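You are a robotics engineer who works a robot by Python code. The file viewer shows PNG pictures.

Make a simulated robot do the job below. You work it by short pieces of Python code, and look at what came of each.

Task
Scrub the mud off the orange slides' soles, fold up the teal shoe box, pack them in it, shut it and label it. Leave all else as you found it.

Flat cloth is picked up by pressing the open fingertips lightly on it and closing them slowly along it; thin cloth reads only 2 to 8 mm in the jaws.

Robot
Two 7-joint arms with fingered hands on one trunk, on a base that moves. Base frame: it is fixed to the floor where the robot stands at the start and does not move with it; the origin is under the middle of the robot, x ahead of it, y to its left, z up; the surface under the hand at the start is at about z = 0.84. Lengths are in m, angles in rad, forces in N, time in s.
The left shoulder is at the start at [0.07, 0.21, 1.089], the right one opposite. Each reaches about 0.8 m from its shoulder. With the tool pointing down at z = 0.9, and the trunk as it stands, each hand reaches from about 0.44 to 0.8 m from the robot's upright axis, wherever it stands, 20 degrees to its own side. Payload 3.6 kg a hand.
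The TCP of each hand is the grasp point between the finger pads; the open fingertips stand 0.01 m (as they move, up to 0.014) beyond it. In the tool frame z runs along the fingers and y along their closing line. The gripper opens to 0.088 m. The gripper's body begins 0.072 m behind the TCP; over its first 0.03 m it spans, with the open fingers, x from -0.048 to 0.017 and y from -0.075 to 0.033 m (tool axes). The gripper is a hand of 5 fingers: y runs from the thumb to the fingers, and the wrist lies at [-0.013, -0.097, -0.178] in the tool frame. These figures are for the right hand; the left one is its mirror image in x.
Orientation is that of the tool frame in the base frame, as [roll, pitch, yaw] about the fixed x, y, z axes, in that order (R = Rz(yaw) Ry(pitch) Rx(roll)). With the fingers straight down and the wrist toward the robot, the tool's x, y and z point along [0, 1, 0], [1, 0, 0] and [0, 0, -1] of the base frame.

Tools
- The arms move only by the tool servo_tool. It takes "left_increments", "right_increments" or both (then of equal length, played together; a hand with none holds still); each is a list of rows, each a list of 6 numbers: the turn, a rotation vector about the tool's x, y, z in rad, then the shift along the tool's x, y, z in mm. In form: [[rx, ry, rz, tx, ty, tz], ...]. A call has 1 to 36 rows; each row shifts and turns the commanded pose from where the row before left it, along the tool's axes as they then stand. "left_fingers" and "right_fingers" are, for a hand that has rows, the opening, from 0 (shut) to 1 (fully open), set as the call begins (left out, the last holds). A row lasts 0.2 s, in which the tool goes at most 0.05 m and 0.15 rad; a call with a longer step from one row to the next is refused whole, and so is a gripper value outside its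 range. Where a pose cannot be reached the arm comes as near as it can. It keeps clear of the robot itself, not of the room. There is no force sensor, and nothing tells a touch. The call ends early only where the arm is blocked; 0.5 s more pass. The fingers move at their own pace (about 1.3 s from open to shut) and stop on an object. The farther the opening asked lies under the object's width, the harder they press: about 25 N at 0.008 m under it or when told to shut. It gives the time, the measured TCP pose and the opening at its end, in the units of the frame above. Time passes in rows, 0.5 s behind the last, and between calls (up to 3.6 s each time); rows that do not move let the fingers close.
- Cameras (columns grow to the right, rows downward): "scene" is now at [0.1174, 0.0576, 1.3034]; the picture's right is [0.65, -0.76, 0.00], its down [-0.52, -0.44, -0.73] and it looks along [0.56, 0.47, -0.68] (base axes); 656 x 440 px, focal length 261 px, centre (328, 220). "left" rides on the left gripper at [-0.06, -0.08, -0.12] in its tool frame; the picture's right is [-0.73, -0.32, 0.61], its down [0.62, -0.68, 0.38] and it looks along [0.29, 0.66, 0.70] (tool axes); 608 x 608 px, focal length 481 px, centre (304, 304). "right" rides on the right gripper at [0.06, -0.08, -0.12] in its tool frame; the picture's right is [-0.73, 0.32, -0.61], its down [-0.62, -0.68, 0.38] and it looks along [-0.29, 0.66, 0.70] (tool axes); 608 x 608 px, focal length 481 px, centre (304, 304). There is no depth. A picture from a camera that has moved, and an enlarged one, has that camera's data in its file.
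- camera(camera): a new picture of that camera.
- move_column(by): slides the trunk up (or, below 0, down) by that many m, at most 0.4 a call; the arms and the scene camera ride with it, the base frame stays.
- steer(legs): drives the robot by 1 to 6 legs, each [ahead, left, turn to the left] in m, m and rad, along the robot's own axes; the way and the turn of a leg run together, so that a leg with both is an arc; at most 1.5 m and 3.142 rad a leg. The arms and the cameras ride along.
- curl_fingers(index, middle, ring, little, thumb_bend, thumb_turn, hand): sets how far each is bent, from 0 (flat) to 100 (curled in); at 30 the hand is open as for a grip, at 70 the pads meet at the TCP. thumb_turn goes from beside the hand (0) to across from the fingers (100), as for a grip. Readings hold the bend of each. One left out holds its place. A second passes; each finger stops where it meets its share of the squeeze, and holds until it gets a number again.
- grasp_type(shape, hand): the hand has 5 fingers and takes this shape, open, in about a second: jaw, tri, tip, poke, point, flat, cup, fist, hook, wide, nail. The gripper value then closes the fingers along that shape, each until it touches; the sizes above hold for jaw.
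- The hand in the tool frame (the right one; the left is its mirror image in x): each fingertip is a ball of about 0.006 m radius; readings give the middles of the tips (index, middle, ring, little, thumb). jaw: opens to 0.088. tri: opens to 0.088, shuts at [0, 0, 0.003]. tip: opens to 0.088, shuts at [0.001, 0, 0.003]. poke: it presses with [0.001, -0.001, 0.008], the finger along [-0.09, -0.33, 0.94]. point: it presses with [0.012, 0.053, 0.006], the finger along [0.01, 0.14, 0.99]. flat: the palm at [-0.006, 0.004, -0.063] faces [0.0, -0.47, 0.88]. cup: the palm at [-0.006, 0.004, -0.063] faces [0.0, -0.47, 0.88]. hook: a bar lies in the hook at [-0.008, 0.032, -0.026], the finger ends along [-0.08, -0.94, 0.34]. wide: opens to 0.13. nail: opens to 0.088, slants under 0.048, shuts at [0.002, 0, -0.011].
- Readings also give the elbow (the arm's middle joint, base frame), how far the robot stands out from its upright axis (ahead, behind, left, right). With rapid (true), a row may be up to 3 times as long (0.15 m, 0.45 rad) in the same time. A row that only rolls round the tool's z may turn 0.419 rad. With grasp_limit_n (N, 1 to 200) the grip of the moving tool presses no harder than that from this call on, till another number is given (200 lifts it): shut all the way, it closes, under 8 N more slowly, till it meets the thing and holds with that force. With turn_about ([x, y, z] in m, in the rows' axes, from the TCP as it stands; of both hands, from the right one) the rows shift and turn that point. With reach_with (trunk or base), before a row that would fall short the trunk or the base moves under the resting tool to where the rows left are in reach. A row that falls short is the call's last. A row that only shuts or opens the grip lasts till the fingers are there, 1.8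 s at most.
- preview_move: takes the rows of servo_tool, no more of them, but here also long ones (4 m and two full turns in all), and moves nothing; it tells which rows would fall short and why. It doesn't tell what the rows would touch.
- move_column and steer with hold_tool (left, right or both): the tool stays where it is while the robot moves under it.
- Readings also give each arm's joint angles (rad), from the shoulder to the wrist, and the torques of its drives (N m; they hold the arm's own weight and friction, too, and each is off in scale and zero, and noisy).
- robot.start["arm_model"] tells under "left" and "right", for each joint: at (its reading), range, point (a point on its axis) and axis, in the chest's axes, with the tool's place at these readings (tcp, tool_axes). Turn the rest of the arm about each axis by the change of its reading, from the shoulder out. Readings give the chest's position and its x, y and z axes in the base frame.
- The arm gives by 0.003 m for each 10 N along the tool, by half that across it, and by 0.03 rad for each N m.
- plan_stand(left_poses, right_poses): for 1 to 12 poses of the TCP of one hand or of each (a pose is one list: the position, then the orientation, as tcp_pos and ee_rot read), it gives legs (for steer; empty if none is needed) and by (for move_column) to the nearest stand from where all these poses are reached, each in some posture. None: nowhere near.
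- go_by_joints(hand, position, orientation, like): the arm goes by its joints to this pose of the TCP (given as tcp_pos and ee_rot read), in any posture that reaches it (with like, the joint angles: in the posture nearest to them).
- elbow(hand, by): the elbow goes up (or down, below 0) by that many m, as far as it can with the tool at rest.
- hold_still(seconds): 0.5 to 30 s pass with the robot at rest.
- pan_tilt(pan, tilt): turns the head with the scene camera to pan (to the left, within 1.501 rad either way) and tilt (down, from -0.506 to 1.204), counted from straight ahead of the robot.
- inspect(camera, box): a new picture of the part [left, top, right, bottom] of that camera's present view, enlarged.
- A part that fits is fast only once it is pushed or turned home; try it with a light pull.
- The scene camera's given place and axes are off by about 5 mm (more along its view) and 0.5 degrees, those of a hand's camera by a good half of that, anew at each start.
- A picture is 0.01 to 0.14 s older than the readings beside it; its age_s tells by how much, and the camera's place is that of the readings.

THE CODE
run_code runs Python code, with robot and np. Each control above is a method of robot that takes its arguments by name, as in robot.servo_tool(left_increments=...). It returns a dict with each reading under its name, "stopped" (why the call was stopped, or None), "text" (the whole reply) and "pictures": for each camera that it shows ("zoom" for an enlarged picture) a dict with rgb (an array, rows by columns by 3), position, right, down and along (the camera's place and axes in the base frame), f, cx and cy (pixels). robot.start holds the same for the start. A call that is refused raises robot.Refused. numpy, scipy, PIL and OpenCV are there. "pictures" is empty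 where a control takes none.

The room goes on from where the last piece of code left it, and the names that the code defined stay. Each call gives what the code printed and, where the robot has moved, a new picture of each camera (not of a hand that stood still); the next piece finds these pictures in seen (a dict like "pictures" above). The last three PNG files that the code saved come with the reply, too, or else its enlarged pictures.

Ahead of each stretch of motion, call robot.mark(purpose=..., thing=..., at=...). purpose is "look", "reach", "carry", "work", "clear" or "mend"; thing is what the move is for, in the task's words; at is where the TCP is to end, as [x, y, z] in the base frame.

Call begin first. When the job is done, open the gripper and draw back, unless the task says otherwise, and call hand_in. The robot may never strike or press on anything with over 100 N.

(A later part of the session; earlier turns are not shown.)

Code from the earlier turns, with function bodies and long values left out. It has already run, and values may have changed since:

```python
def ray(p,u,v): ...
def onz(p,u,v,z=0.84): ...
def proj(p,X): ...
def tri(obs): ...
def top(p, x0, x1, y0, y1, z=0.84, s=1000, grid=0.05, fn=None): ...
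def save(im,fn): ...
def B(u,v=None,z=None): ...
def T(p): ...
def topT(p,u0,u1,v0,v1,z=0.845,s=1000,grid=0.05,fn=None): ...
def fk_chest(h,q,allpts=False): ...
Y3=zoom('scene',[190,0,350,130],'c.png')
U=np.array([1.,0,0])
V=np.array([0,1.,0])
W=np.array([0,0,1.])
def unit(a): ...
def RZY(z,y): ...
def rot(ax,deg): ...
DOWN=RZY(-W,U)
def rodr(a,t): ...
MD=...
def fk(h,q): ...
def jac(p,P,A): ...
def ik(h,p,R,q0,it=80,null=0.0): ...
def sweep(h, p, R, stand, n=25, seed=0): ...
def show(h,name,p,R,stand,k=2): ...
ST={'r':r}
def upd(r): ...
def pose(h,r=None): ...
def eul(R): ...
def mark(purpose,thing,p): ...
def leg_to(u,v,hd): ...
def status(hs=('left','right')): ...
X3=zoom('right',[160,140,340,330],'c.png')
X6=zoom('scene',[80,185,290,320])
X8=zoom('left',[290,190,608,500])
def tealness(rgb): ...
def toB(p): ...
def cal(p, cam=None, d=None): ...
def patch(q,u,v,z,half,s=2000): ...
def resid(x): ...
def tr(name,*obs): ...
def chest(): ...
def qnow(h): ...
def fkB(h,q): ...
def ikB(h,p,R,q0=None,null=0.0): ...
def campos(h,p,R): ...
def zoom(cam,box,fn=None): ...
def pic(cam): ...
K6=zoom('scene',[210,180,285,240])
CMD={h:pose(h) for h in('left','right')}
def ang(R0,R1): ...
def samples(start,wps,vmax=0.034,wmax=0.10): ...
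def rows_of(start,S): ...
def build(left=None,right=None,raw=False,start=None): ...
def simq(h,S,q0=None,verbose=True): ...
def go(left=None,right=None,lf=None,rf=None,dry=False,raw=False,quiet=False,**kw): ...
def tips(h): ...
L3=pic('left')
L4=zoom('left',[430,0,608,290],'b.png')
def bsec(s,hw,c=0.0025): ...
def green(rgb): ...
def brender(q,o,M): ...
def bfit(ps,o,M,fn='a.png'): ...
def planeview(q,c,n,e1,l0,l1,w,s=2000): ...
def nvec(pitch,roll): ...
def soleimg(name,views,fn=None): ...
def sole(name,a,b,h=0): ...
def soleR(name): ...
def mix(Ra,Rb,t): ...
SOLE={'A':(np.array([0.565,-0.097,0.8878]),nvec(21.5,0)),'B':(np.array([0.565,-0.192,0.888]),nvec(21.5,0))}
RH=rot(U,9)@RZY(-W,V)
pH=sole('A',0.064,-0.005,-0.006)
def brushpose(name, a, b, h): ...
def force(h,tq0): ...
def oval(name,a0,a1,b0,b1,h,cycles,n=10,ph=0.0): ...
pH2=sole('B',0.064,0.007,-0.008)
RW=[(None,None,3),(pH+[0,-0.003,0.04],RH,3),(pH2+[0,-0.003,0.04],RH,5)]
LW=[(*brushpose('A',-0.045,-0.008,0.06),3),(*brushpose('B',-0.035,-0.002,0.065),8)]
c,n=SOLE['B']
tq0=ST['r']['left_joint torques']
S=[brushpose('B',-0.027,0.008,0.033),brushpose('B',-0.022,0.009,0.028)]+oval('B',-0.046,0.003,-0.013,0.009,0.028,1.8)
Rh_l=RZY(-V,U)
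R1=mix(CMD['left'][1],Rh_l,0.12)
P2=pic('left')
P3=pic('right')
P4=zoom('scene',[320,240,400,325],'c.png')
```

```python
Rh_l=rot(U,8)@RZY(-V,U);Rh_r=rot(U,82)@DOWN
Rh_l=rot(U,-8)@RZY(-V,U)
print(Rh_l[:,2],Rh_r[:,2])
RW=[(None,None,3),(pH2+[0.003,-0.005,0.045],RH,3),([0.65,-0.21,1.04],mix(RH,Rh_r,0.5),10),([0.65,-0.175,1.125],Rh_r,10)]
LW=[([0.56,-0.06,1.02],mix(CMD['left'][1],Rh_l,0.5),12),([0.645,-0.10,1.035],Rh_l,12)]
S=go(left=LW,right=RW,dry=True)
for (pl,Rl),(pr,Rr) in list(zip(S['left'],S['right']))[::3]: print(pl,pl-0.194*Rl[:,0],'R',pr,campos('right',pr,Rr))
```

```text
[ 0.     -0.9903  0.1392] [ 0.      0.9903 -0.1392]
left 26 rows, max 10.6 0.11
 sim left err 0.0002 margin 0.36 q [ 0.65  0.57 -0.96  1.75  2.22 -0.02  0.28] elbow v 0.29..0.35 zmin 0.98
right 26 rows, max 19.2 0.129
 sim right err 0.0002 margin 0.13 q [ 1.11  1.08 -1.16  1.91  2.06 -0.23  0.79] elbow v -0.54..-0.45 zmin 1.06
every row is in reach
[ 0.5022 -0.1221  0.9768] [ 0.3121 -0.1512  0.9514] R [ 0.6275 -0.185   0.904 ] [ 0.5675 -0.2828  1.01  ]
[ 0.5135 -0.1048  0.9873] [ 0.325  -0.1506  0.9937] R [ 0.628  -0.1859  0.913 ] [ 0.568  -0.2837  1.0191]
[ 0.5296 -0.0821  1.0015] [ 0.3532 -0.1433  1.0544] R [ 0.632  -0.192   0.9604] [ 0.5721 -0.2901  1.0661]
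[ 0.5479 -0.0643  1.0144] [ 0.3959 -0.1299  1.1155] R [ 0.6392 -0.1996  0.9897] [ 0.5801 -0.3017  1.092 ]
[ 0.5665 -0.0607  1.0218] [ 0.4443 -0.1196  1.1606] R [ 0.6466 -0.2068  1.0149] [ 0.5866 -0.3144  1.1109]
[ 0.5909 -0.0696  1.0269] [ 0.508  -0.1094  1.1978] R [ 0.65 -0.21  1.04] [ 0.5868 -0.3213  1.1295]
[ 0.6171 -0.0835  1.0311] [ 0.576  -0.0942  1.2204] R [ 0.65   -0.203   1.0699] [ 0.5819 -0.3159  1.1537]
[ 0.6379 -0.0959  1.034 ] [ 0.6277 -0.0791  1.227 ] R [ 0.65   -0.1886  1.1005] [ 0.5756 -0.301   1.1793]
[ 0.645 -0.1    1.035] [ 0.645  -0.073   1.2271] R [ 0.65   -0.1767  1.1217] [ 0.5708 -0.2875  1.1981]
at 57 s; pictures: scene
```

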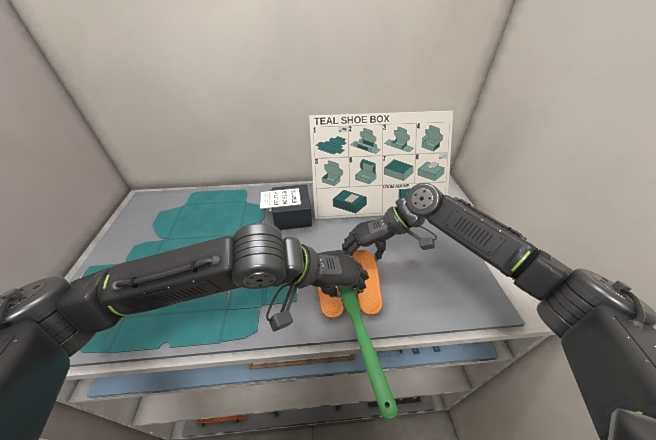

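```python
Rh_l=RZY(-V,U);Rh_r=RZY(V,U)
RW=[(None,None,3),(pH2+[0.003,-0.005,0.045],RH,3),([0.675,-0.16,1.03],mix(RH,Rh_r,0.5),10),([0.69,-0.105,1.11],Rh_r,10)]
LW=[([0.575,-0.02,1.02],mix(CMD['left'][1],Rh_l,0.5),12),([0.685,-0.04,1.025],Rh_l,12)]
S=go(left=LW,right=RW,dry=True)
mark('carry','brush',[0.685,-0.04,1.025])
go(left=LW,right=RW,rf=0.80)
O1=zoom('scene',[250,110,390,250]);O2=pic('left');O3=pic('right')
pl,Rl=pose('left')
bo,bM=bfit([O1,O2,O3],pl+Rl@[-0.178,0.002,0.005],Rl)
print((tips('left')-bo)@bM,Rl.T@bM)
P4=zoom('scene',[305,240,395,325],'c.png')
```

```text
left 26 rows, max 15.0 0.105
 sim left err 0.0001 margin 0.36 q [ 0.75  0.68 -0.96  1.64  2.28 -0.19  0.26] elbow v 0.29..0.37 zmin 1.01
right 26 rows, max 19.4 0.133
 sim right err 0.0002 margin 0.14 q [ 1.08  0.81 -1.19  1.73  2.19 -0.1   0.63] elbow v -0.48..-0.44 zmin 1.05
every row is in reach
left t 62.9 at [ 0.6827 -0.0389  1.0235] dev mm [-2.3  1.1 -1.5] deg [ 0.2 -0.  -0. ] open 0.0208 q [0.745, 0.684, -0.965, 1.658, 2.203, -0.169, 0.333] el [0.35 0.32 1.01] tq [8.75, 3.44, 5.56, 4.89, 0.15, 0.44, 0.03]
right t 62.9 at [ 0.6888 -0.1047  1.1096] dev mm [-1.2  0.3 -0.4] deg [0.  0.2 0.2] open 0.0706 q [1.089, 0.827, -1.204, 1.742, 2.283, -0.101, 0.548] el [ 0.37 -0.48  1.09] tq [12.91, 1.34, 5.06, 1.85, 0.08, 0.37, 0.03]
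cost 1128.5689086057146 hole [ 0.692  -0.0522  1.2028] 
axis [-0.0445  0.0234 -0.9987] bristles [ 0.0351 -0.9991 -0.0249]
[[ 0.1738  0.0189 -0.0061]
 [ 0.1879  0.0178 -0.0069]
 [ 0.2022  0.0191 -0.0077]
 [ 0.2154  0.0184 -0.0178]
 [ 0.1805 -0.0147 -0.0062]] [[ 0.9988  0.0444  0.0212]
 [-0.0451  0.9984  0.0353]
 [-0.0196 -0.0362  0.9992]]
at 63 s; pictures: scene, right, left, a.png, c.png
```

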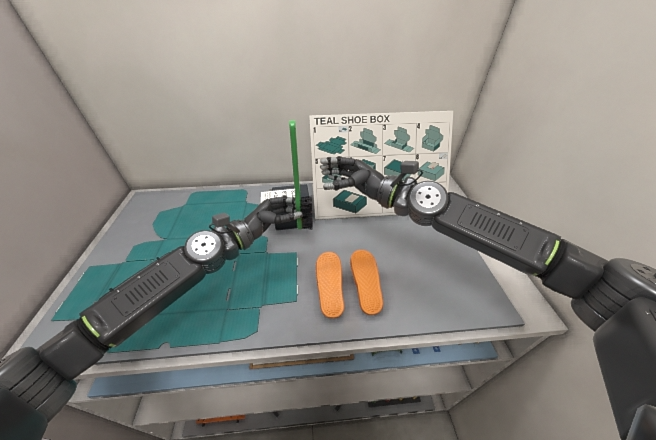

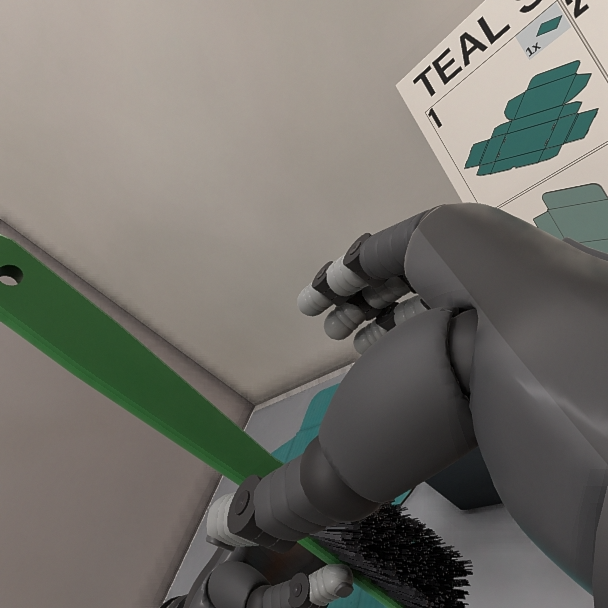

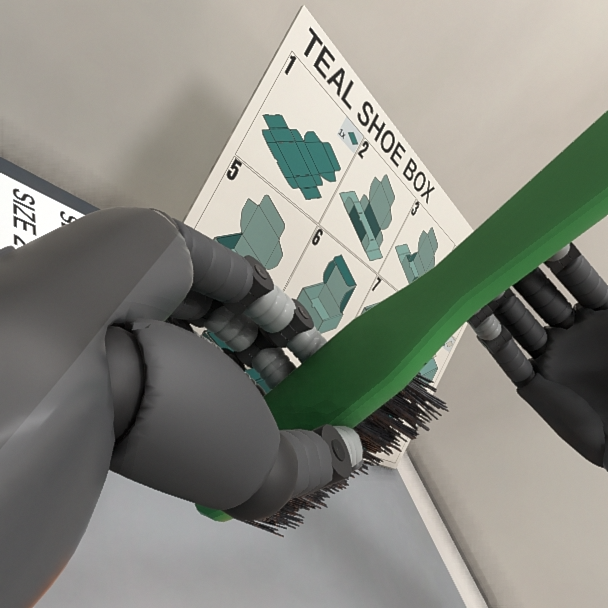

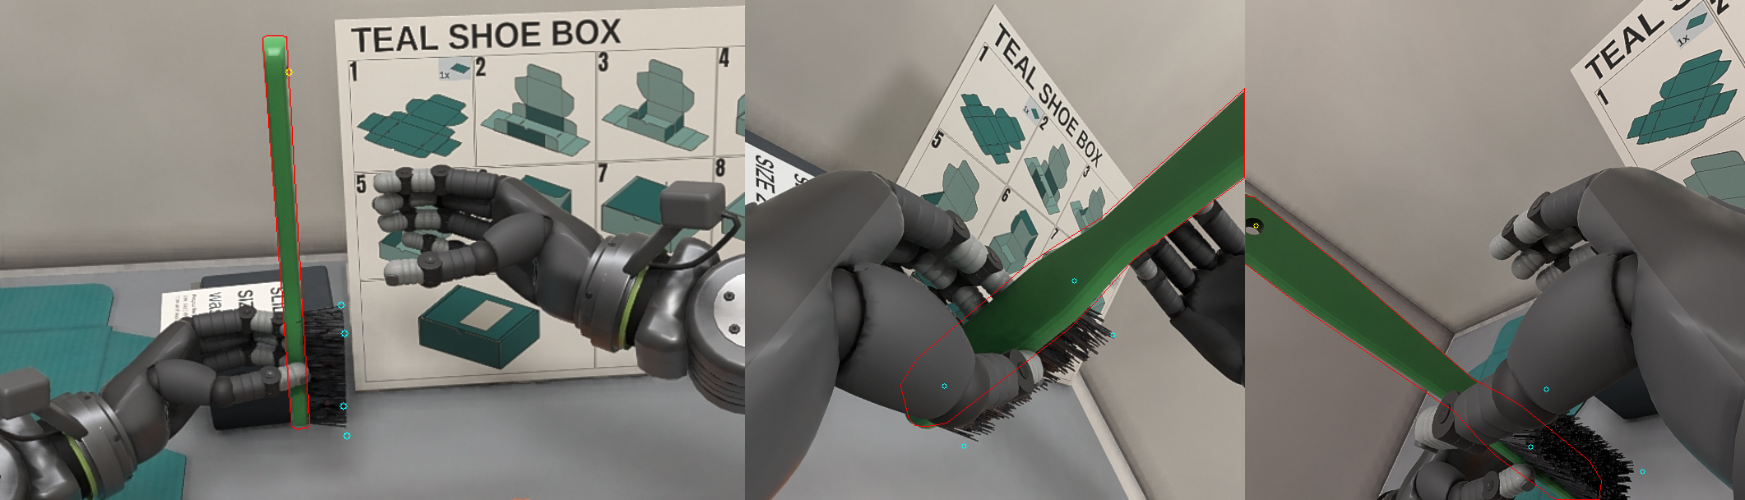

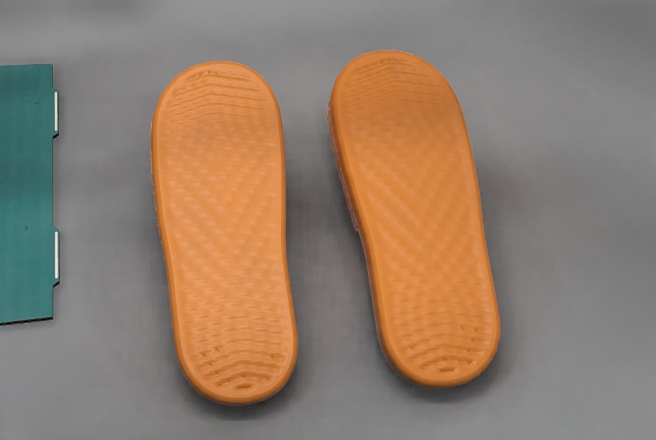

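```python
RR=np.stack([-bM[:,0],np.cross(-bM[:,2],-bM[:,0]),-bM[:,2]],1);pR=bo+bM@[0.098,0,-0.003]
mark('reach','brush',pR)
go(right=[(pR-0.025*RR[:,2],RR,2),(pR+[0.001,0,0],RR,3)],rf=0.5)
print((tips('right')-bo)@bM)
go(right=[(None,None,1)],rf=0.11)
print((tips('right')-bo)@bM,ST['r']['right_bend'])
O1=zoom('scene',[250,110,390,250]);O2=pic('left');O3=pic('right')
bo,bM=bfit([O1,O2,O3],bo,bM)
print((tips('right')-bo)@bM)
```

```text
right t 65.1 at [ 0.6896 -0.0462  1.1056] dev mm [1.  0.7 0.6] deg [-0.   0.2  0.2] open 0.0437 q [1.203, 0.707, -1.37, 1.703, 2.281, 0.0, 0.63] el [ 0.41 -0.45  1.1 ] tq [12.47, 0.75, 5.71, 2.24, -0.02, 0.44, 0.06]
[[ 0.0928  0.0304 -0.0072]
 [ 0.1073  0.0304 -0.0062]
 [ 0.1201  0.0308 -0.0045]
 [ 0.1336  0.0322  0.0073]
 [ 0.0968 -0.0271 -0.0067]]
right t 66.5 at [ 0.6899 -0.0462  1.1057] dev mm [1.3 0.6 0.7] deg [ 0.  -0.1  0.1] open 0.0148 q [1.199, 0.707, -1.367, 1.702, 2.278, 0.002, 0.627] el [ 0.41 -0.45  1.1 ] tq [12.41, -0.43, 5.68, 2.39, 0.05, 0.09, 0.1]
[[ 0.0936  0.0157 -0.0065]
 [ 0.1055  0.0164 -0.0068]
 [ 0.1199  0.0149 -0.0042]
 [ 0.132   0.0137  0.0067]
 [ 0.0974 -0.0107 -0.0051]] [63.0, 63.0, 63.0, 68.0, 63.0, 100.0]
cost 1094.6386029587102 hole [ 0.6931 -0.0533  1.2038] 
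axis [-0.0503  0.0325 -0.9982] bristles [ 0.0462 -0.9983 -0.0348]
[[ 0.0947  0.0153 -0.0066]
 [ 0.1065  0.0161 -0.0068]
 [ 0.1209  0.0146 -0.0041]
 [ 0.1329  0.0133  0.0069]
 [ 0.0986 -0.0111 -0.0055]]
at 67 s; pictures: scene, right, a.png
```

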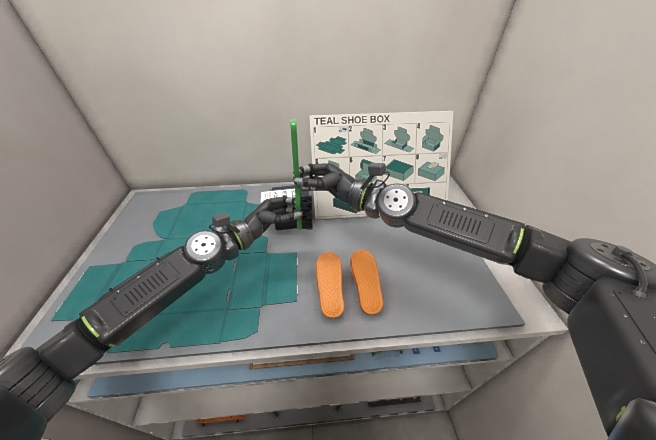

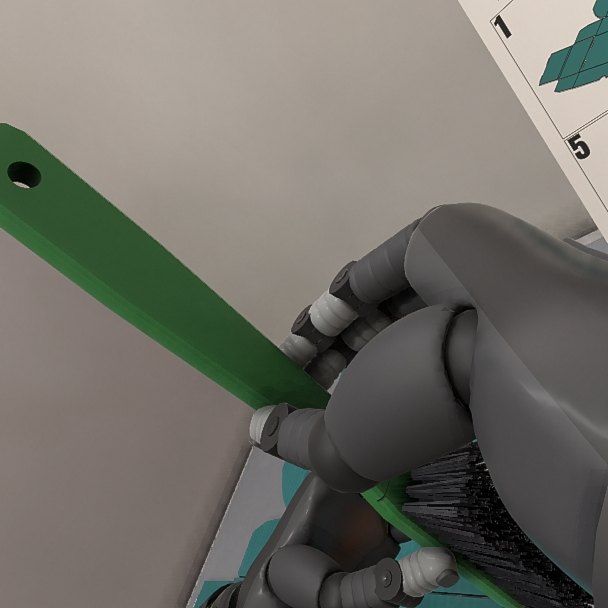

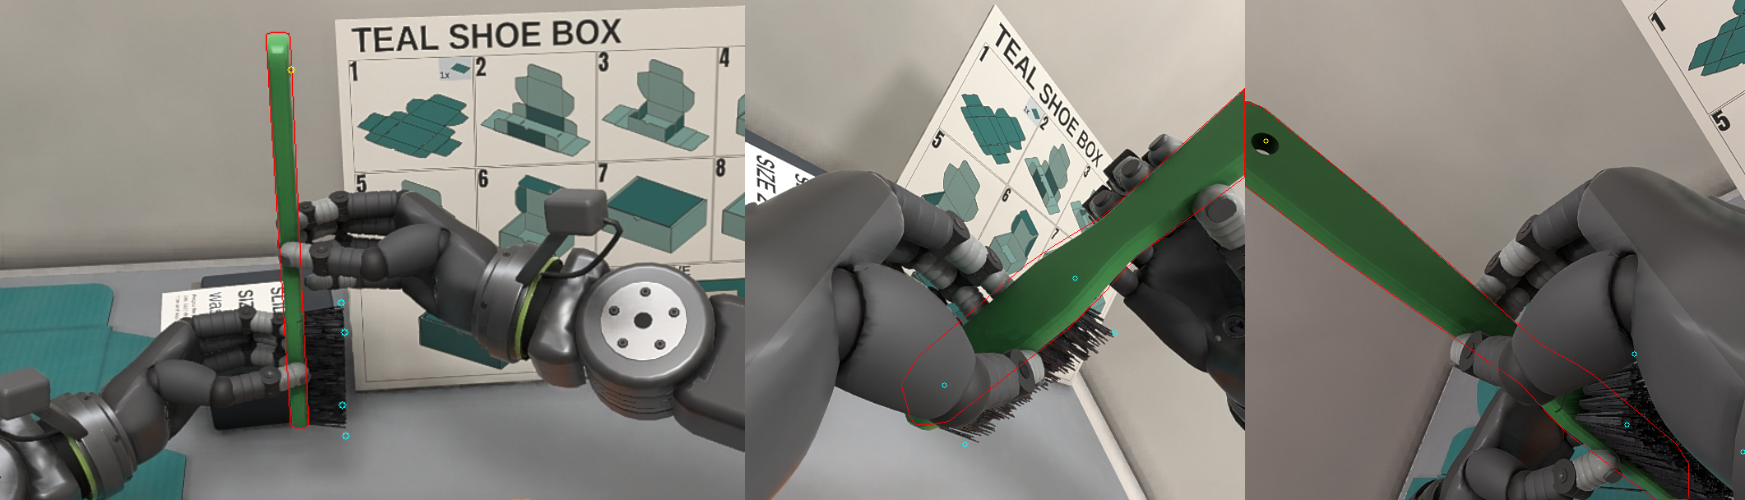

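```python
pl,Rl=CMD['left'];pr,Rr=CMD['right']
RP=rot(V,-2)@DOWN
LW=[(None,None,2),(pl+[0,0.05,0],Rl,3)]
RW=[(None,None,4),([0.70,-0.19,1.06],mix(Rr,RP,0.5),8),([0.755,-0.335,0.935],mix(Rr,RP,0.97),8),([0.786,-0.3515,0.88],RP,4)]
go(left=LW,right=RW,dry=True)
mark('carry','brush',[0.79,-0.3515,0.862])
go(left=LW,right=RW,lf=0.6)
O1=zoom('scene',[340,170,470,260]);O3=pic('right')
pr,Rr=pose('right')
bo,bM=bfit([O1,O3],pr+Rr@[0.0985,0,-0.003],np.stack([-Rr[:,0],Rr[:,1],-Rr[:,2]],1))
print((tips('right')-bo)@bM)
```

```text
left 24 rows, max 23.1 0.0
 sim left err 0.0000 margin 0.59 q [ 0.64  0.73 -0.78  1.63  2.27 -0.33  0.24] elbow v 0.32..0.33 zmin 1.01
right 24 rows, max 28.7 0.132
 sim right err 0.0000 margin 0.02 q [ 1.75  0.53 -2.5   1.13  1.54 -0.33  0.85] elbow v -0.49..-0.42 zmin 1.10
every row is in reach
left t 73.1 at [0.6832 0.0102 1.0241] dev mm [-1.8  0.2 -0.9] deg [-0.2  0.   0. ] open 0.0526 q [0.648, 0.747, -0.808, 1.653, 2.295, -0.304, 0.236] el [0.33 0.34 1.01] tq [7.98, 3.93, 5.4, 4.74, 0.17, 0.19, -0.05]
right t 73.1 at [ 0.7868 -0.3503  0.8794] dev mm [ 0.8  1.2 -0.6] deg [ 0.1  0.  -0.1] open 0.0155 q [1.613, 0.654, -2.145, 1.14, 1.325, -0.51, 0.794] el [ 0.43 -0.44  1.18] tq [14.95, -1.55, 4.48, -1.46, -0.11, 0.48, 0.04]
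cost 999.9417296112654 hole [ 0.7839 -0.2508  0.8916] 
axis [-0.0079 -0.9982 -0.0587] bristles [-0.0107 -0.0586  0.9982]
[[ 0.0937  0.017  -0.0085]
 [ 0.1088  0.0164 -0.0073]
 [ 0.1227  0.0171 -0.0044]
 [ 0.134   0.015   0.0062]
 [ 0.1    -0.0104 -0.0087]]
at 73 s; pictures: scene, right, left, a.png
```

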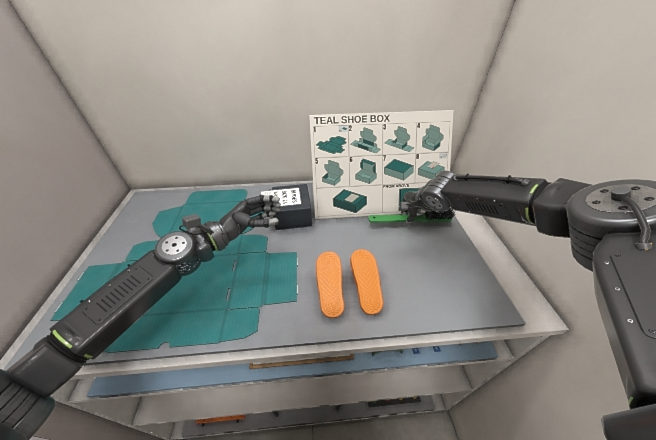

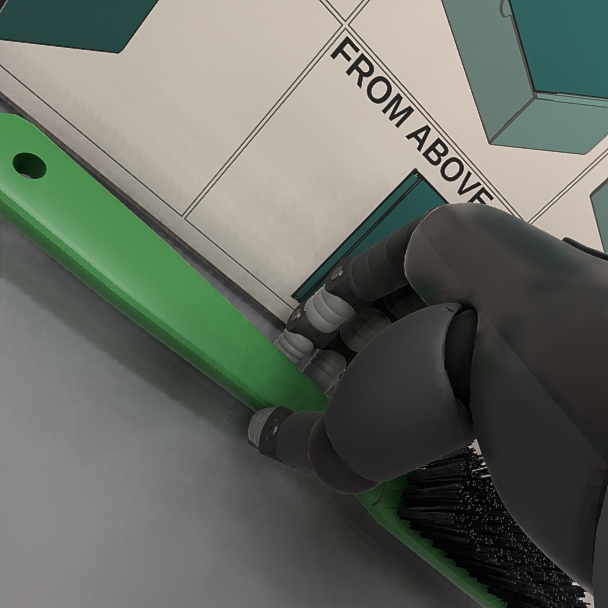

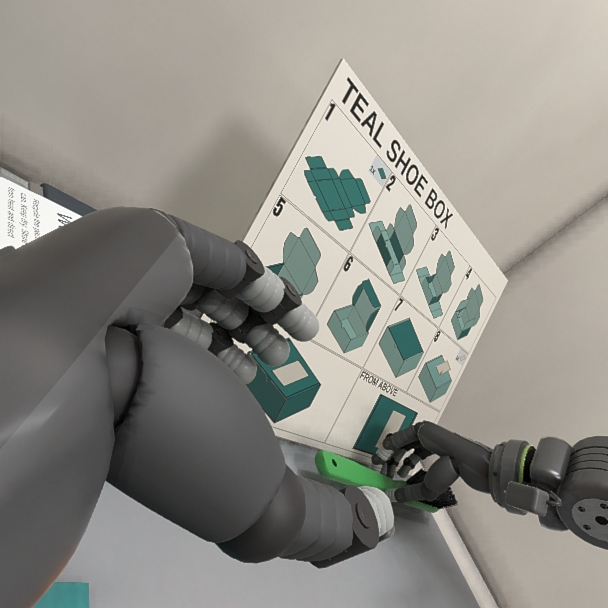

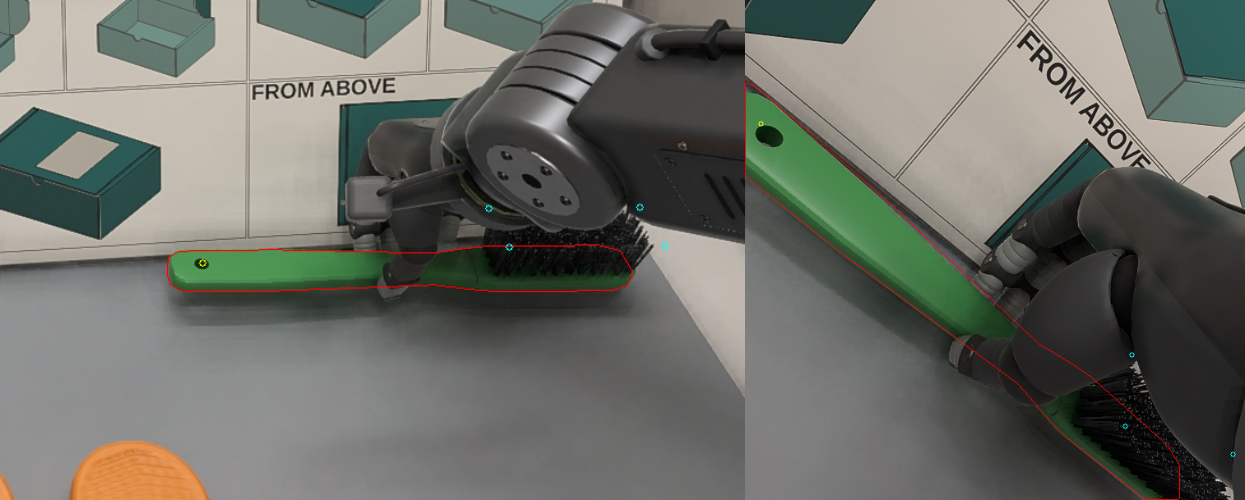

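```python
go(right=[([0.7905,-0.3525,0.862],RP,3)])
mark('clear','brush',[0.75,-0.34,0.94])
go(right=[(None,None,3),([0.786,-0.352,0.89],RP,2),([0.745,-0.33,0.95],RP,3)],rf=0.36)
O1=zoom('scene',[340,170,470,260]);O3=pic('right')
bo,bM=bfit([O1,O3],np.array([0.79,-0.253,0.8615]),np.stack([-V,U,W],1))
```

```text
right t 74.2 at [ 0.7916 -0.3523  0.8615] dev mm [ 1.1  0.2 -0.5] deg [ 0.1  0.1 -0.2] open 0.0154 q [1.56, 0.625, -2.133, 1.072, 1.342, -0.482, 0.763] el [ 0.43 -0.43  1.17] tq [14.64, -1.22, 3.66, -1.15, -0.19, 0.43, 0.1]
right t 77.2 at [ 0.7465 -0.3297  0.9512] dev mm [1.5 0.3 1.2] deg [-0.1  0.  -0. ] open 0.0301 q [1.827, 0.784, -2.171, 1.491, 1.194, -0.679, 0.988] el [ 0.4  -0.47  1.23] tq [14.02, -2.01, 4.82, -1.23, -0.18, 0.27, 0.01]
cost 860.0267009460367 hole [ 0.7973 -0.2541  0.8633] 
axis [-0.0446 -0.9989 -0.016 ] bristles [ 0.0721 -0.0192  0.9972]
at 77 s; pictures: scene, right, a.png
```

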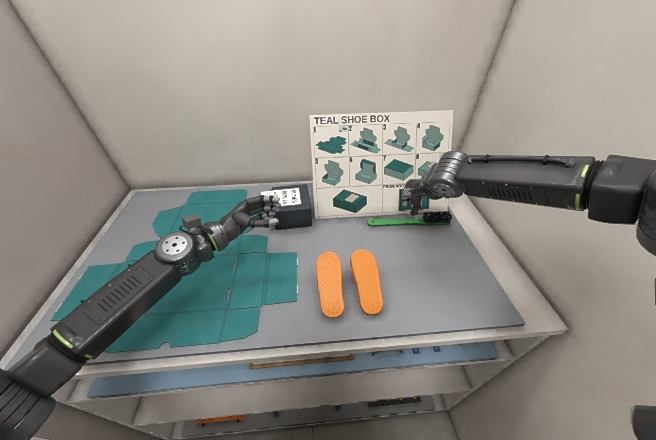

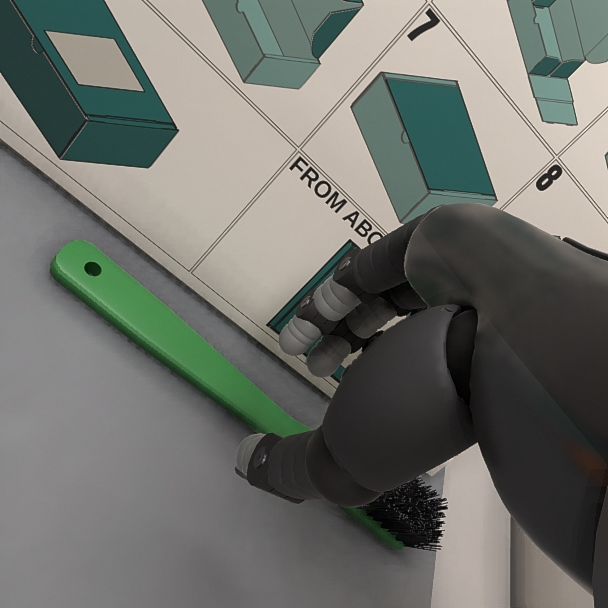

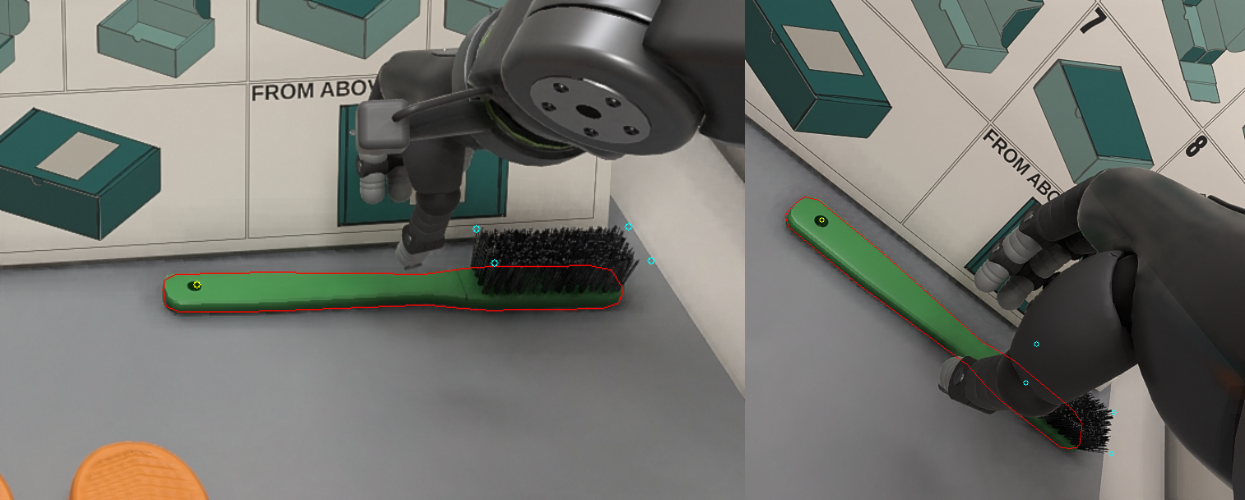

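```python
ZB=0.854
top(cal(Y3),0.46,0.80,-0.04,0.28,z=ZB,s=3000,grid=0.01*2,fn='a.png')
top(cal(X6),0.68,1.03,0.04,0.44,z=ZB,s=2600,grid=0.02,fn='b.png')
top(cal(X8),0.46,0.80,0.30,0.54,z=ZB,s=3000,grid=0.02,fn='c.png');
```

```text
at 77 s; pictures: a.png, b.png, c.png
```

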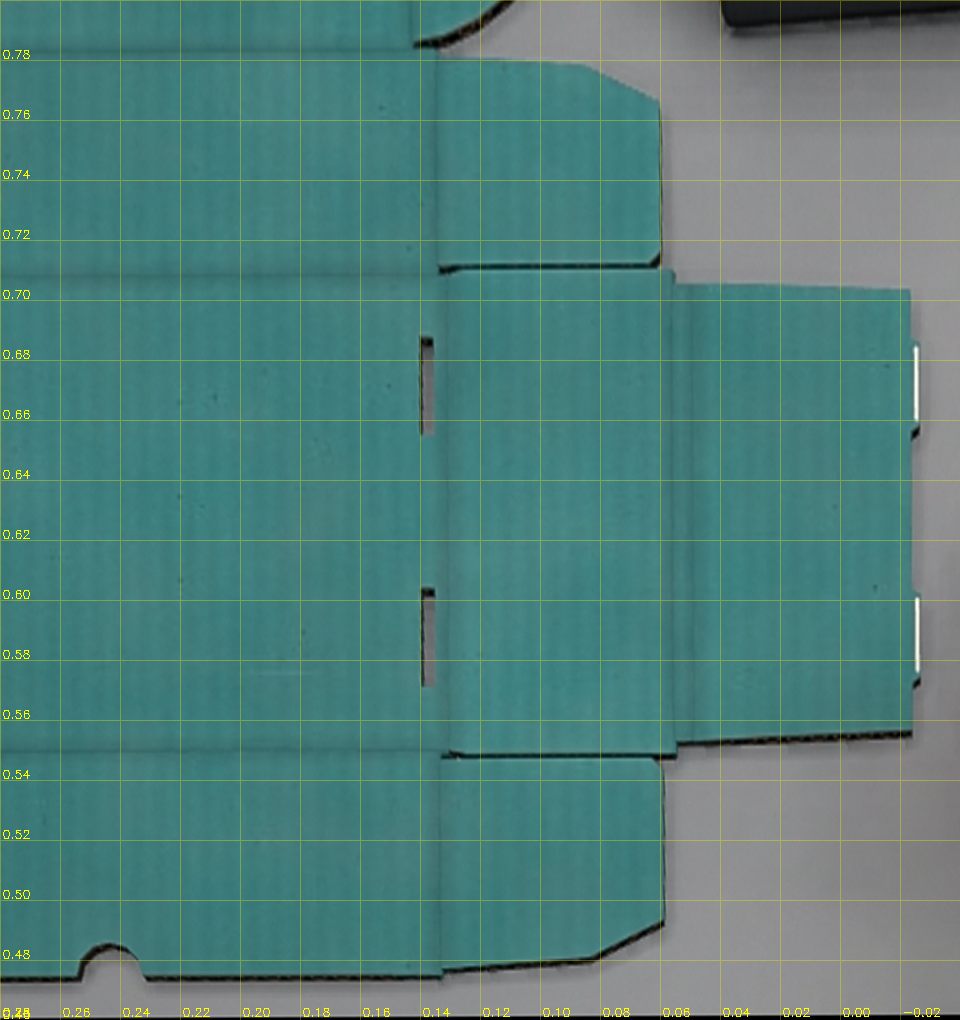

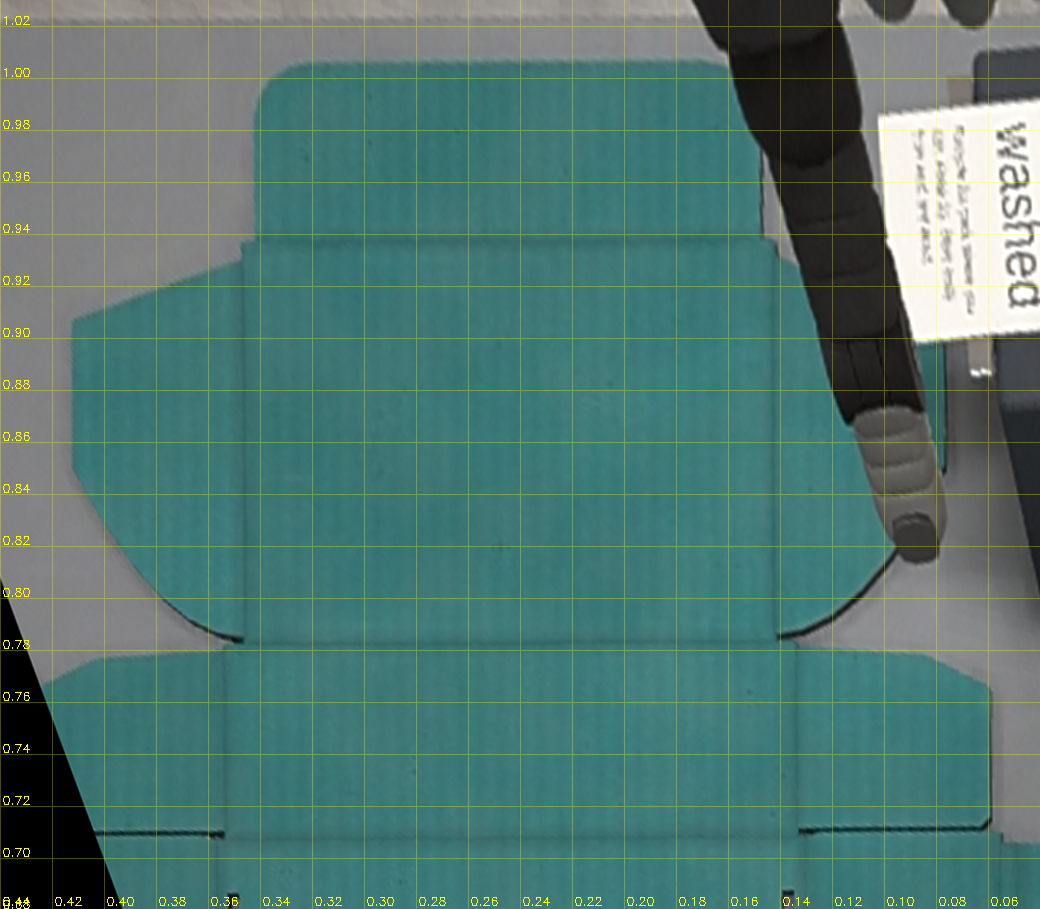

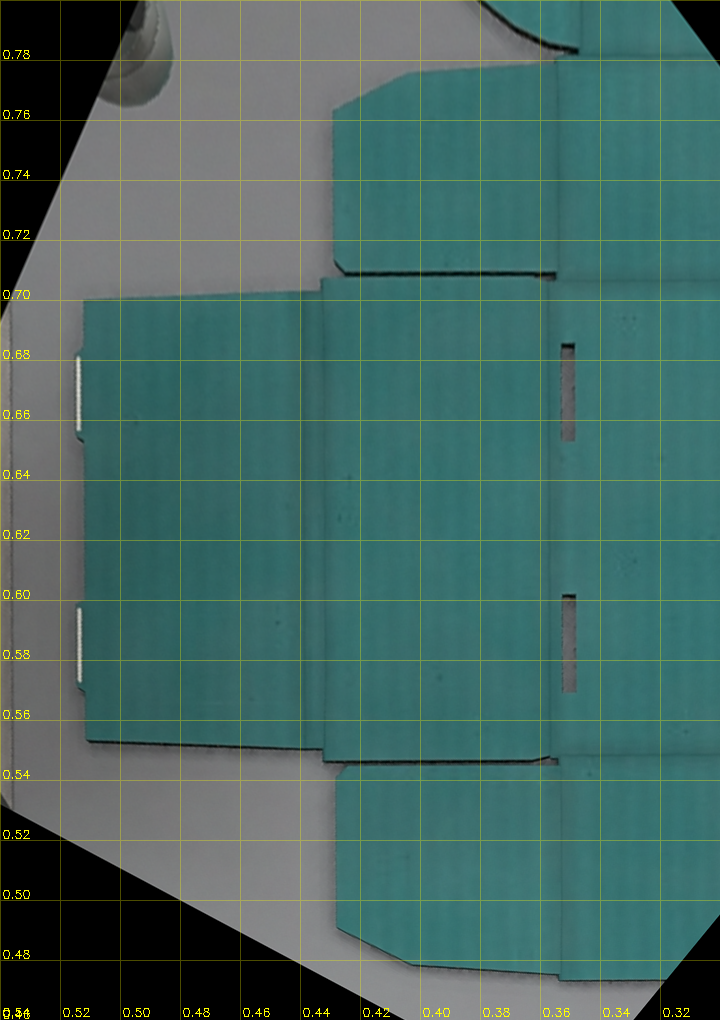

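```python
tr('label far-left',(X3,186,46),(L3,313,214))
tr('label near-left',(X3,85,187),(L4,60,546))
tr('label near-right',(X3,391,417),(L4,272,501))
tr('label far-right',(X3,456,267),(L4,191,416))
tr('bar near',(X3,148,275),(L4,127,553))
top(cal(X3),0.76,0.94,-0.12,0.12,z=0.918,s=4000,grid=0.02,fn='a.png')
save(K6['rgb'],'b.png')
```

```text
label far-left [0.8833 0.0782 0.9291] [0.0001 0.0001]
label near-left [0.8074 0.0723 0.9289] [0.0007 0.0007]
label near-right [ 0.8163 -0.0403  0.9295] [0.0013 0.0013]
label far-right [ 0.8879 -0.0338  0.932 ] [0.001 0.001]
bar near [0.7989 0.0434 0.9268] [0.0009 0.0009]
at 77 s; pictures: a.png, b.png
```

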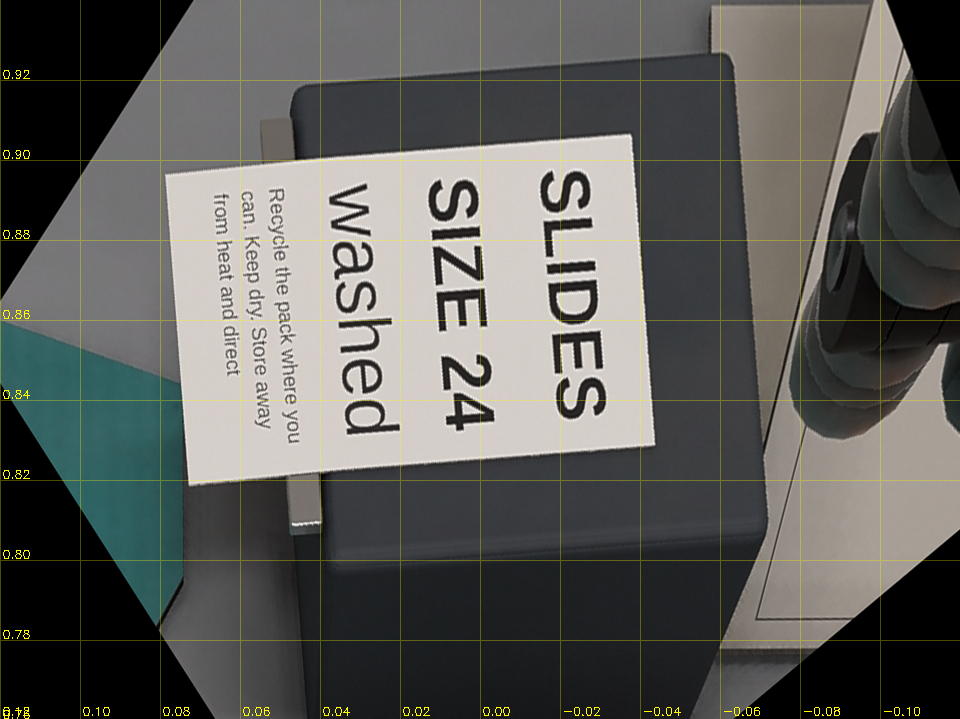

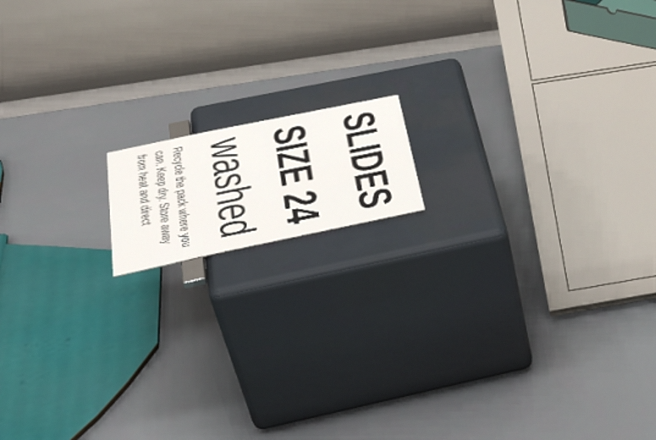

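```python
def swivels(h,p,R,stand):
    # all postures on the branch in use, by walking the null space
    Rs=rot(W,stand[3]);c=np.array(stand[:3]);lo,hi=MD[h]['rng'].T;pc=(np.array(p)-c)@Rs;Rc=Rs.T@R;out=[]
    for q0 in([0.8,0.5,-0.8,1.7,1.0,-0.9,0.4],[0.3,0.2,-0.3,1.9,0.3,-1.0,0.2],[1.4,0.8,-1.6,1.5,1.6,-0.8,0.3]):
        q,e,P=ik(h,pc,Rc,q0)
        if e>1e-3: continue
        for sg in(1,-1):
            qq=q.copy();dprev=None
            for k in range(30):
                pp_,RR_,P,A=fk(h,qq);out.append((min((qq-lo).min(),(hi-qq).min()),qq.copy(),Rs@P[3]+c))
                d=np.linalg.svd(jac(pp_,P,A))[2][-1]
                d=d*sg if dprev is None else d*np.sign(d@dprev);dprev=d
                qq,e,P=ik(h,pc,Rc,np.clip(qq+0.15*d,lo+.02,hi-.02),it=10)
                if e>1e-3 or min((qq-lo).min(),(hi-qq).min())<0.03: break
        break
    return out
def showsw(h,name,p,R,stand,vmax=0.45):
    o=[a for a in swivels(h,p,R,stand) if a[2][2]>0.93 or a[2][0]<0.35];g=[a for a in o if abs(a[2][1]+0.02)<vmax+0.02]
    if not g: print(name,h,'none',len(o));return
    m,q,e=max(g,key=lambda a:a[0]);print(name,h,'best margin %.2f'%m,np.round(q,2),'el',np.round(e,2),'v range %.2f..%.2f'%(min(a[2][1] for a in o),max(a[2][1] for a in o)));return q
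for st in((0.11,0.05,1.19,0),(0.11,0.05,1.27,0),(0.11,0.0,1.24,0)):
    print(st)
    showsw('left','front scoop',[0.49,0.30,0.865],rot(V,-10)@DOWN,st)
    showsw('right','front scoop',[0.49,0.19,0.865],rot(V,-10)@DOWN,st)
    showsw('left','front over',[0.60,0.30,0.92],rot(V,-10)@DOWN,st)
    showsw('right','hold',[0.605,0.18,0.862],rot(W,70)@DOWN,st)
    showsw('right','hold dragged',[0.525,0.18,0.862],rot(W,70)@DOWN,st)
    showsw('left','lid scoop',[0.83,0.372,0.865],rot(V,5)@DOWN,st)
    showsw('left','lid top',[0.55,0.372,1.05],rot(V,-30)@DOWN,st)
    showsw('right','side scoop',[0.55,0.0,0.865],rot(W,90)@DOWN,st)
    showsw('right','side top',[0.55,0.16,1.0],rot(U,20)@rot(W,90)@DOWN,st)
    showsw('right','side pinch',[0.55,0.135,0.88],rot(W,90)@DOWN,st)
    showsw('left','lside scoop',[0.55,0.39,0.865],rot(W,-70)@DOWN,st)
    showsw('left','lside pinch',[0.55,0.255,0.88],rot(W,-90)@DOWN,st)
```

```text
(0.11, 0.05, 1.19, 0)
front scoop left best margin 0.06 [-0.35  0.09  0.19  2.46  0.22 -1.31 -0.05] el [0.1  0.29 0.89] v range 0.21..0.55
front scoop right none 0
front over left none 24
hold right best margin 0.55 [ 1.23  0.15 -1.6   1.38  1.23 -0.79  0.05] el [ 0.47 -0.18  1.09] v range -0.18..-0.09
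hold dragged right best margin 0.61 [ 1.32  0.21 -1.78  1.72  0.99 -0.76  0.49] el [ 0.47 -0.2   1.11] v range -0.20..-0.07
lid scoop left best margin 0.16 [ 1.26  0.28 -0.83  0.2   0.98 -0.85 -0.18] el [0.47 0.32 1.12] v range 0.32..0.32
lid top left none 0
side scoop right best margin 0.70 [ 1.37  0.7  -1.79  1.8   1.72 -0.71 -0.64] el [ 0.42 -0.34  1.13] v range -0.34..-0.27
side top right best margin 0.74 [ 1.35  0.44 -1.48  1.77  1.73 -0.66 -0.42] el [ 0.46 -0.27  1.13] v range -0.27..-0.18
side pinch right best margin 0.70 [ 1.46  0.3  -1.85  1.63  1.65 -0.64 -0.34] el [ 0.48 -0.23  1.15] v range -0.23..-0.16
lside scoop left none 23
lside pinch left none 20
(0.11, 0.05, 1.27, 0)
front scoop left best margin 0.28 [-0.4  -0.11  0.26  2.24  0.24 -1.04 -0.31] el [0.09 0.23 0.98] v range 0.16..0.54
front scoop right best margin 0.10 [-0.05 -0.3  -0.91  1.6  -0.85 -1.27  0.9 ] el [ 0.18 -0.05  0.98] v range -0.07..-0.04
front over left best margin 0.29 [ 0.03  0.65 -0.27  2.06  0.25 -1.12  0.56] el [0.22 0.44 1.02] v range 0.17..0.53
hold right best margin 0.50 [ 1.05  0.09 -1.56  1.19  1.16 -0.71 -0.11] el [ 0.45 -0.16  1.12] v range -0.16..-0.04
hold dragged right best margin 0.60 [ 0.95  0.2  -1.57  1.55  0.83 -0.81  0.23] el [ 0.43 -0.19  1.09] v range -0.19..-0.05
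lid scoop left none 0
lid top left best margin 0.05 [-0.69  2.52 -0.34  2.43 -0.54 -1.19  2.85] el [0.35 0.44 1.44] v range 0.44..0.57
side scoop right best margin 0.76 [ 1.17  0.64 -1.75  1.64  1.66 -0.65 -0.77] el [ 0.42 -0.32  1.16] v range -0.32..-0.26
side top right best margin 0.82 [ 1.22  0.42 -1.56  1.68  1.71 -0.56 -0.58] el [ 0.45 -0.26  1.17] v range -0.26..-0.16
side pinch right best margin 0.68 [ 1.12  0.28 -1.65  1.47  1.44 -0.74 -0.47] el [ 0.45 -0.22  1.14] v range -0.22..-0.15
lside scoop left none 25
lside pinch left none 23
(0.11, 0.0, 1.24, 0)
front scoop left best margin 0.24 [-0.35 -0.01  0.4   2.28  0.4  -1.17 -0.34] el [0.1  0.22 0.94] v range 0.12..0.51
front scoop right none 0
front over left best margin 0.37 [ 0.04  0.91 -0.25  2.08  0.44 -1.05  0.64] el [0.22 0.45 1.05] v range 0.25..0.50
hold right best margin 0.35 [ 1.1  -0.05 -1.56  1.09  1.18 -0.75 -0.06] el [ 0.45 -0.17  1.1 ] v range -0.17..-0.09
hold dragged right best margin 0.45 [ 1.03  0.05 -1.58  1.46  0.86 -0.85  0.29] el [ 0.44 -0.2   1.08] v range -0.20..-0.09
lid scoop left none 0
lid top left best margin 0.14 [-0.35  2.34 -0.54  2.37 -0.68 -0.88  2.79] el [0.27 0.44 1.42] v range 0.42..0.51
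side scoop right best margin 0.75 [ 1.24  0.53 -1.77  1.66  1.6  -0.66 -0.58] el [ 0.44 -0.34  1.15] v range -0.35..-0.27
side top right best margin 0.68 [ 1.3   0.28 -1.57  1.61  1.67 -0.56 -0.44] el [ 0.47 -0.27  1.16] v range -0.27..-0.17
side pinch right best margin 0.55 [ 1.12  0.15 -1.56  1.41  1.38 -0.83 -0.39] el [ 0.46 -0.23  1.11] v range -0.23..-0.16
lside scoop left none 24
lside pinch left best margin 0.10 [ 0.46  0.94 -0.61  1.65  1.62 -1.32 -1.24] el [0.29 0.45 1.08] v range 0.44..0.47
at 77 s; pictures: none, as the robot has not moved
```

```python
for st in((0.10,-0.06,1.19,0),(0.11,-0.01,1.19,0),(0.11,-0.01,1.24,0)):
    print(st)
    f=lambda *a:showsw(*a,st,vmax=0.49)
    f('left','front scoop',[0.49,0.29,0.865],rot(V,-10)@DOWN)
    f('left','front over',[0.60,0.29,0.92],rot(V,-15)@DOWN)
    f('right','hold',[0.605,0.16,0.862],rot(W,70)@DOWN)
    f('left','lid scoop',[0.815,0.365,0.865],rot(W,18)@rot(V,-22)@DOWN)
    f('left','lid top',[0.55,0.372,1.05],rot(W,18)@rot(V,-45)@DOWN)
    f('right','side scoop',[0.55,0.0,0.865],rot(W,90)@DOWN)
    f('right','side pinch',[0.55,0.135,0.88],rot(W,90)@DOWN)
    f('left','lside scoop',[0.55,0.35,0.865],rot(U,-10)@rot(W,-70)@DOWN)
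    f('left','lside top',[0.55,0.20,1.0],rot(U,-25)@rot(W,-90)@DOWN)
    f('left','lside pinch',[0.55,0.21,0.88],rot(U,-5)@rot(W,-90)@DOWN)
```

```text
(0.1, -0.06, 1.19, 0)
front scoop left best margin 0.22 [ 1.67  1.66 -2.34  2.29  0.13 -0.66  1.4 ] el [0.16 0.46 1.17] v range 0.34..0.46
front over left best margin 0.43 [ 1.67  1.44 -2.11  2.08  0.38 -0.64  1.33] el [0.24 0.45 1.18] v range 0.25..0.45
hold right best margin 0.22 [ 1.2  -0.18 -1.53  0.98  1.26 -0.81 -0.08] el [ 0.45 -0.19  1.08] v range -0.19..-0.15
lid scoop left best margin 0.88 [ 0.97  0.73 -1.07  0.92  0.38 -0.52  0.96] el [0.38 0.33 1.06] v range 0.14..0.34
lid top left best margin 0.12 [ 0.29 -0.12  0.87  2.39  0.47 -1.27 -0.55] el [0.27 0.14 0.9 ] v range 0.10..0.44
side scoop right best margin 0.71 [ 1.43  0.36 -1.85  1.61  1.69 -0.64 -0.44] el [ 0.46 -0.35  1.14] v range -0.36..-0.29
side pinch right best margin 0.37 [ 1.22 -0.03 -1.54  1.25  1.45 -0.89 -0.36] el [ 0.46 -0.23  1.09] v range -0.23..-0.17
lside scoop left best margin 0.33 [ 1.2   1.31 -1.65  1.28  2.52 -1.09 -1.67] el [0.27 0.44 1.15] v range 0.42..0.44
lside top left best margin 0.23 [ 1.38  1.28 -1.56  1.62  2.62 -1.19 -1.56] el [0.28 0.43 1.17] v range 0.42..0.43
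lside pinch left best margin 0.47 [ 1.5   1.16 -1.93  1.62  2.34 -0.94 -1.52] el [0.31 0.42 1.17] v range 0.40..0.42
(0.11, -0.01, 1.19, 0)
front scoop left best margin 0.11 [-0.36  0.22  0.34  2.4   0.42 -1.27 -0.06] el [0.1  0.28 0.9 ] v range 0.22..0.50
front over left best margin 0.32 [ 0.25  1.24 -0.54  2.19  0.42 -0.94  1.02] el [0.23 0.48 1.09] v range 0.28..0.49
hold right best margin 0.42 [ 1.24  0.02 -1.62  1.25  1.25 -0.78  0.05] el [ 0.47 -0.2   1.09] v range -0.20..-0.11
lid scoop left best margin 0.81 [ 1.28  0.78 -1.75  1.11  0.31 -0.6   1.57] el [0.41 0.39 1.12] v range 0.14..0.39
lid top left none 0
side scoop right best margin 0.73 [ 1.41  0.52 -1.83  1.74  1.66 -0.66 -0.48] el [ 0.45 -0.35  1.14] v range -0.36..-0.28
side pinch right best margin 0.55 [ 1.27  0.14 -1.61  1.47  1.46 -0.83 -0.3 ] el [ 0.47 -0.24  1.1 ] v range -0.24..-0.17
lside scoop left best margin 0.40 [ 0.74  1.33 -1.1   1.5   2.28 -1.01 -1.45] el [0.26 0.49 1.13] v range 0.46..0.49
lside top left best margin 0.34 [ 1.2   1.25 -1.35  1.77  2.5  -1.07 -1.41] el [0.3  0.48 1.15] v range 0.45..0.48
lside pinch left best margin 0.59 [ 1.52  1.11 -1.97  1.75  2.27 -0.82 -1.38] el [0.34 0.46 1.17] v range 0.44..0.46
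(0.11, -0.01, 1.24, 0)
front scoop left best margin 0.24 [-0.35 -0.01  0.4   2.28  0.4  -1.17 -0.34] el [0.1  0.21 0.94] v range 0.11..0.50
front over left best margin 0.41 [ 1.45  1.29 -2.06  2.1   0.1  -0.78  1.64] el [0.29 0.49 1.21] v range 0.12..0.49
hold right best margin 0.39 [ 1.1  -0.01 -1.56  1.14  1.17 -0.75 -0.05] el [ 0.45 -0.19  1.1 ] v range -0.19..-0.11
lid scoop left best margin 0.89 [ 1.11  0.69 -1.6   0.94  0.18 -0.52  1.58] el [0.41 0.37 1.13] v range 0.16..0.37
lid top left best margin 0.07 [ 0.06 -0.3   0.75  2.45  0.46 -1.03 -0.59] el [0.22 0.13 0.94] v range 0.11..0.50
side scoop right best margin 0.76 [ 1.25  0.5  -1.78  1.64  1.59 -0.65 -0.55] el [ 0.44 -0.34  1.15] v range -0.35..-0.28
side pinch right best margin 0.52 [ 1.12  0.12 -1.57  1.38  1.38 -0.83 -0.39] el [ 0.46 -0.23  1.11] v range -0.23..-0.16
lside scoop left best margin 0.46 [ 0.85  1.26 -1.35  1.39  2.4  -0.94 -1.61] el [0.27 0.48 1.17] v range 0.44..0.48
lside top left best margin 0.37 [ 1.03  1.21 -1.27  1.72  2.46 -1.05 -1.5 ] el [0.3  0.48 1.18] v range 0.44..0.48
lside pinch left best margin 0.61 [ 1.27  1.07 -1.79  1.66  2.2  -0.81 -1.43] el [0.34 0.45 1.18] v range 0.42..0.46
at 77 s; pictures: none, as the robot has not moved
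```

```python
mark('reach','teal shoe box',[0.47,0.29,0.865])
upd(robot.pan_tilt(pan=0.55,tilt=0.85))
upd(robot.grasp_type(shape='nail',hand='left'))
print(ST['r']['left_fingertips'],ST['r']['left_bend'],ST['r']['left_opening'])
Q0=pic('scene')
uv=proj(cal(Q0),pose('left')[0]);print(uv)
Q1=zoom('scene',[uv[0]-70,uv[1]-35,uv[0]+30,uv[1]+35],'a.png')
```

```text
[[0.0001, 0.0459, 0.0026], [0.0083, -0.0035, -0.0345], [0.0209, -0.0063, -0.0426], [0.0313, -0.0071, -0.0466], [0.0001, -0.05, 0.0013]] [32.0, 90.0, 93.0, 92.0, 34.0, 98.0] 0.0788
[428.3107 189.8345]
at 80 s; pictures: scene, left, a.png
```

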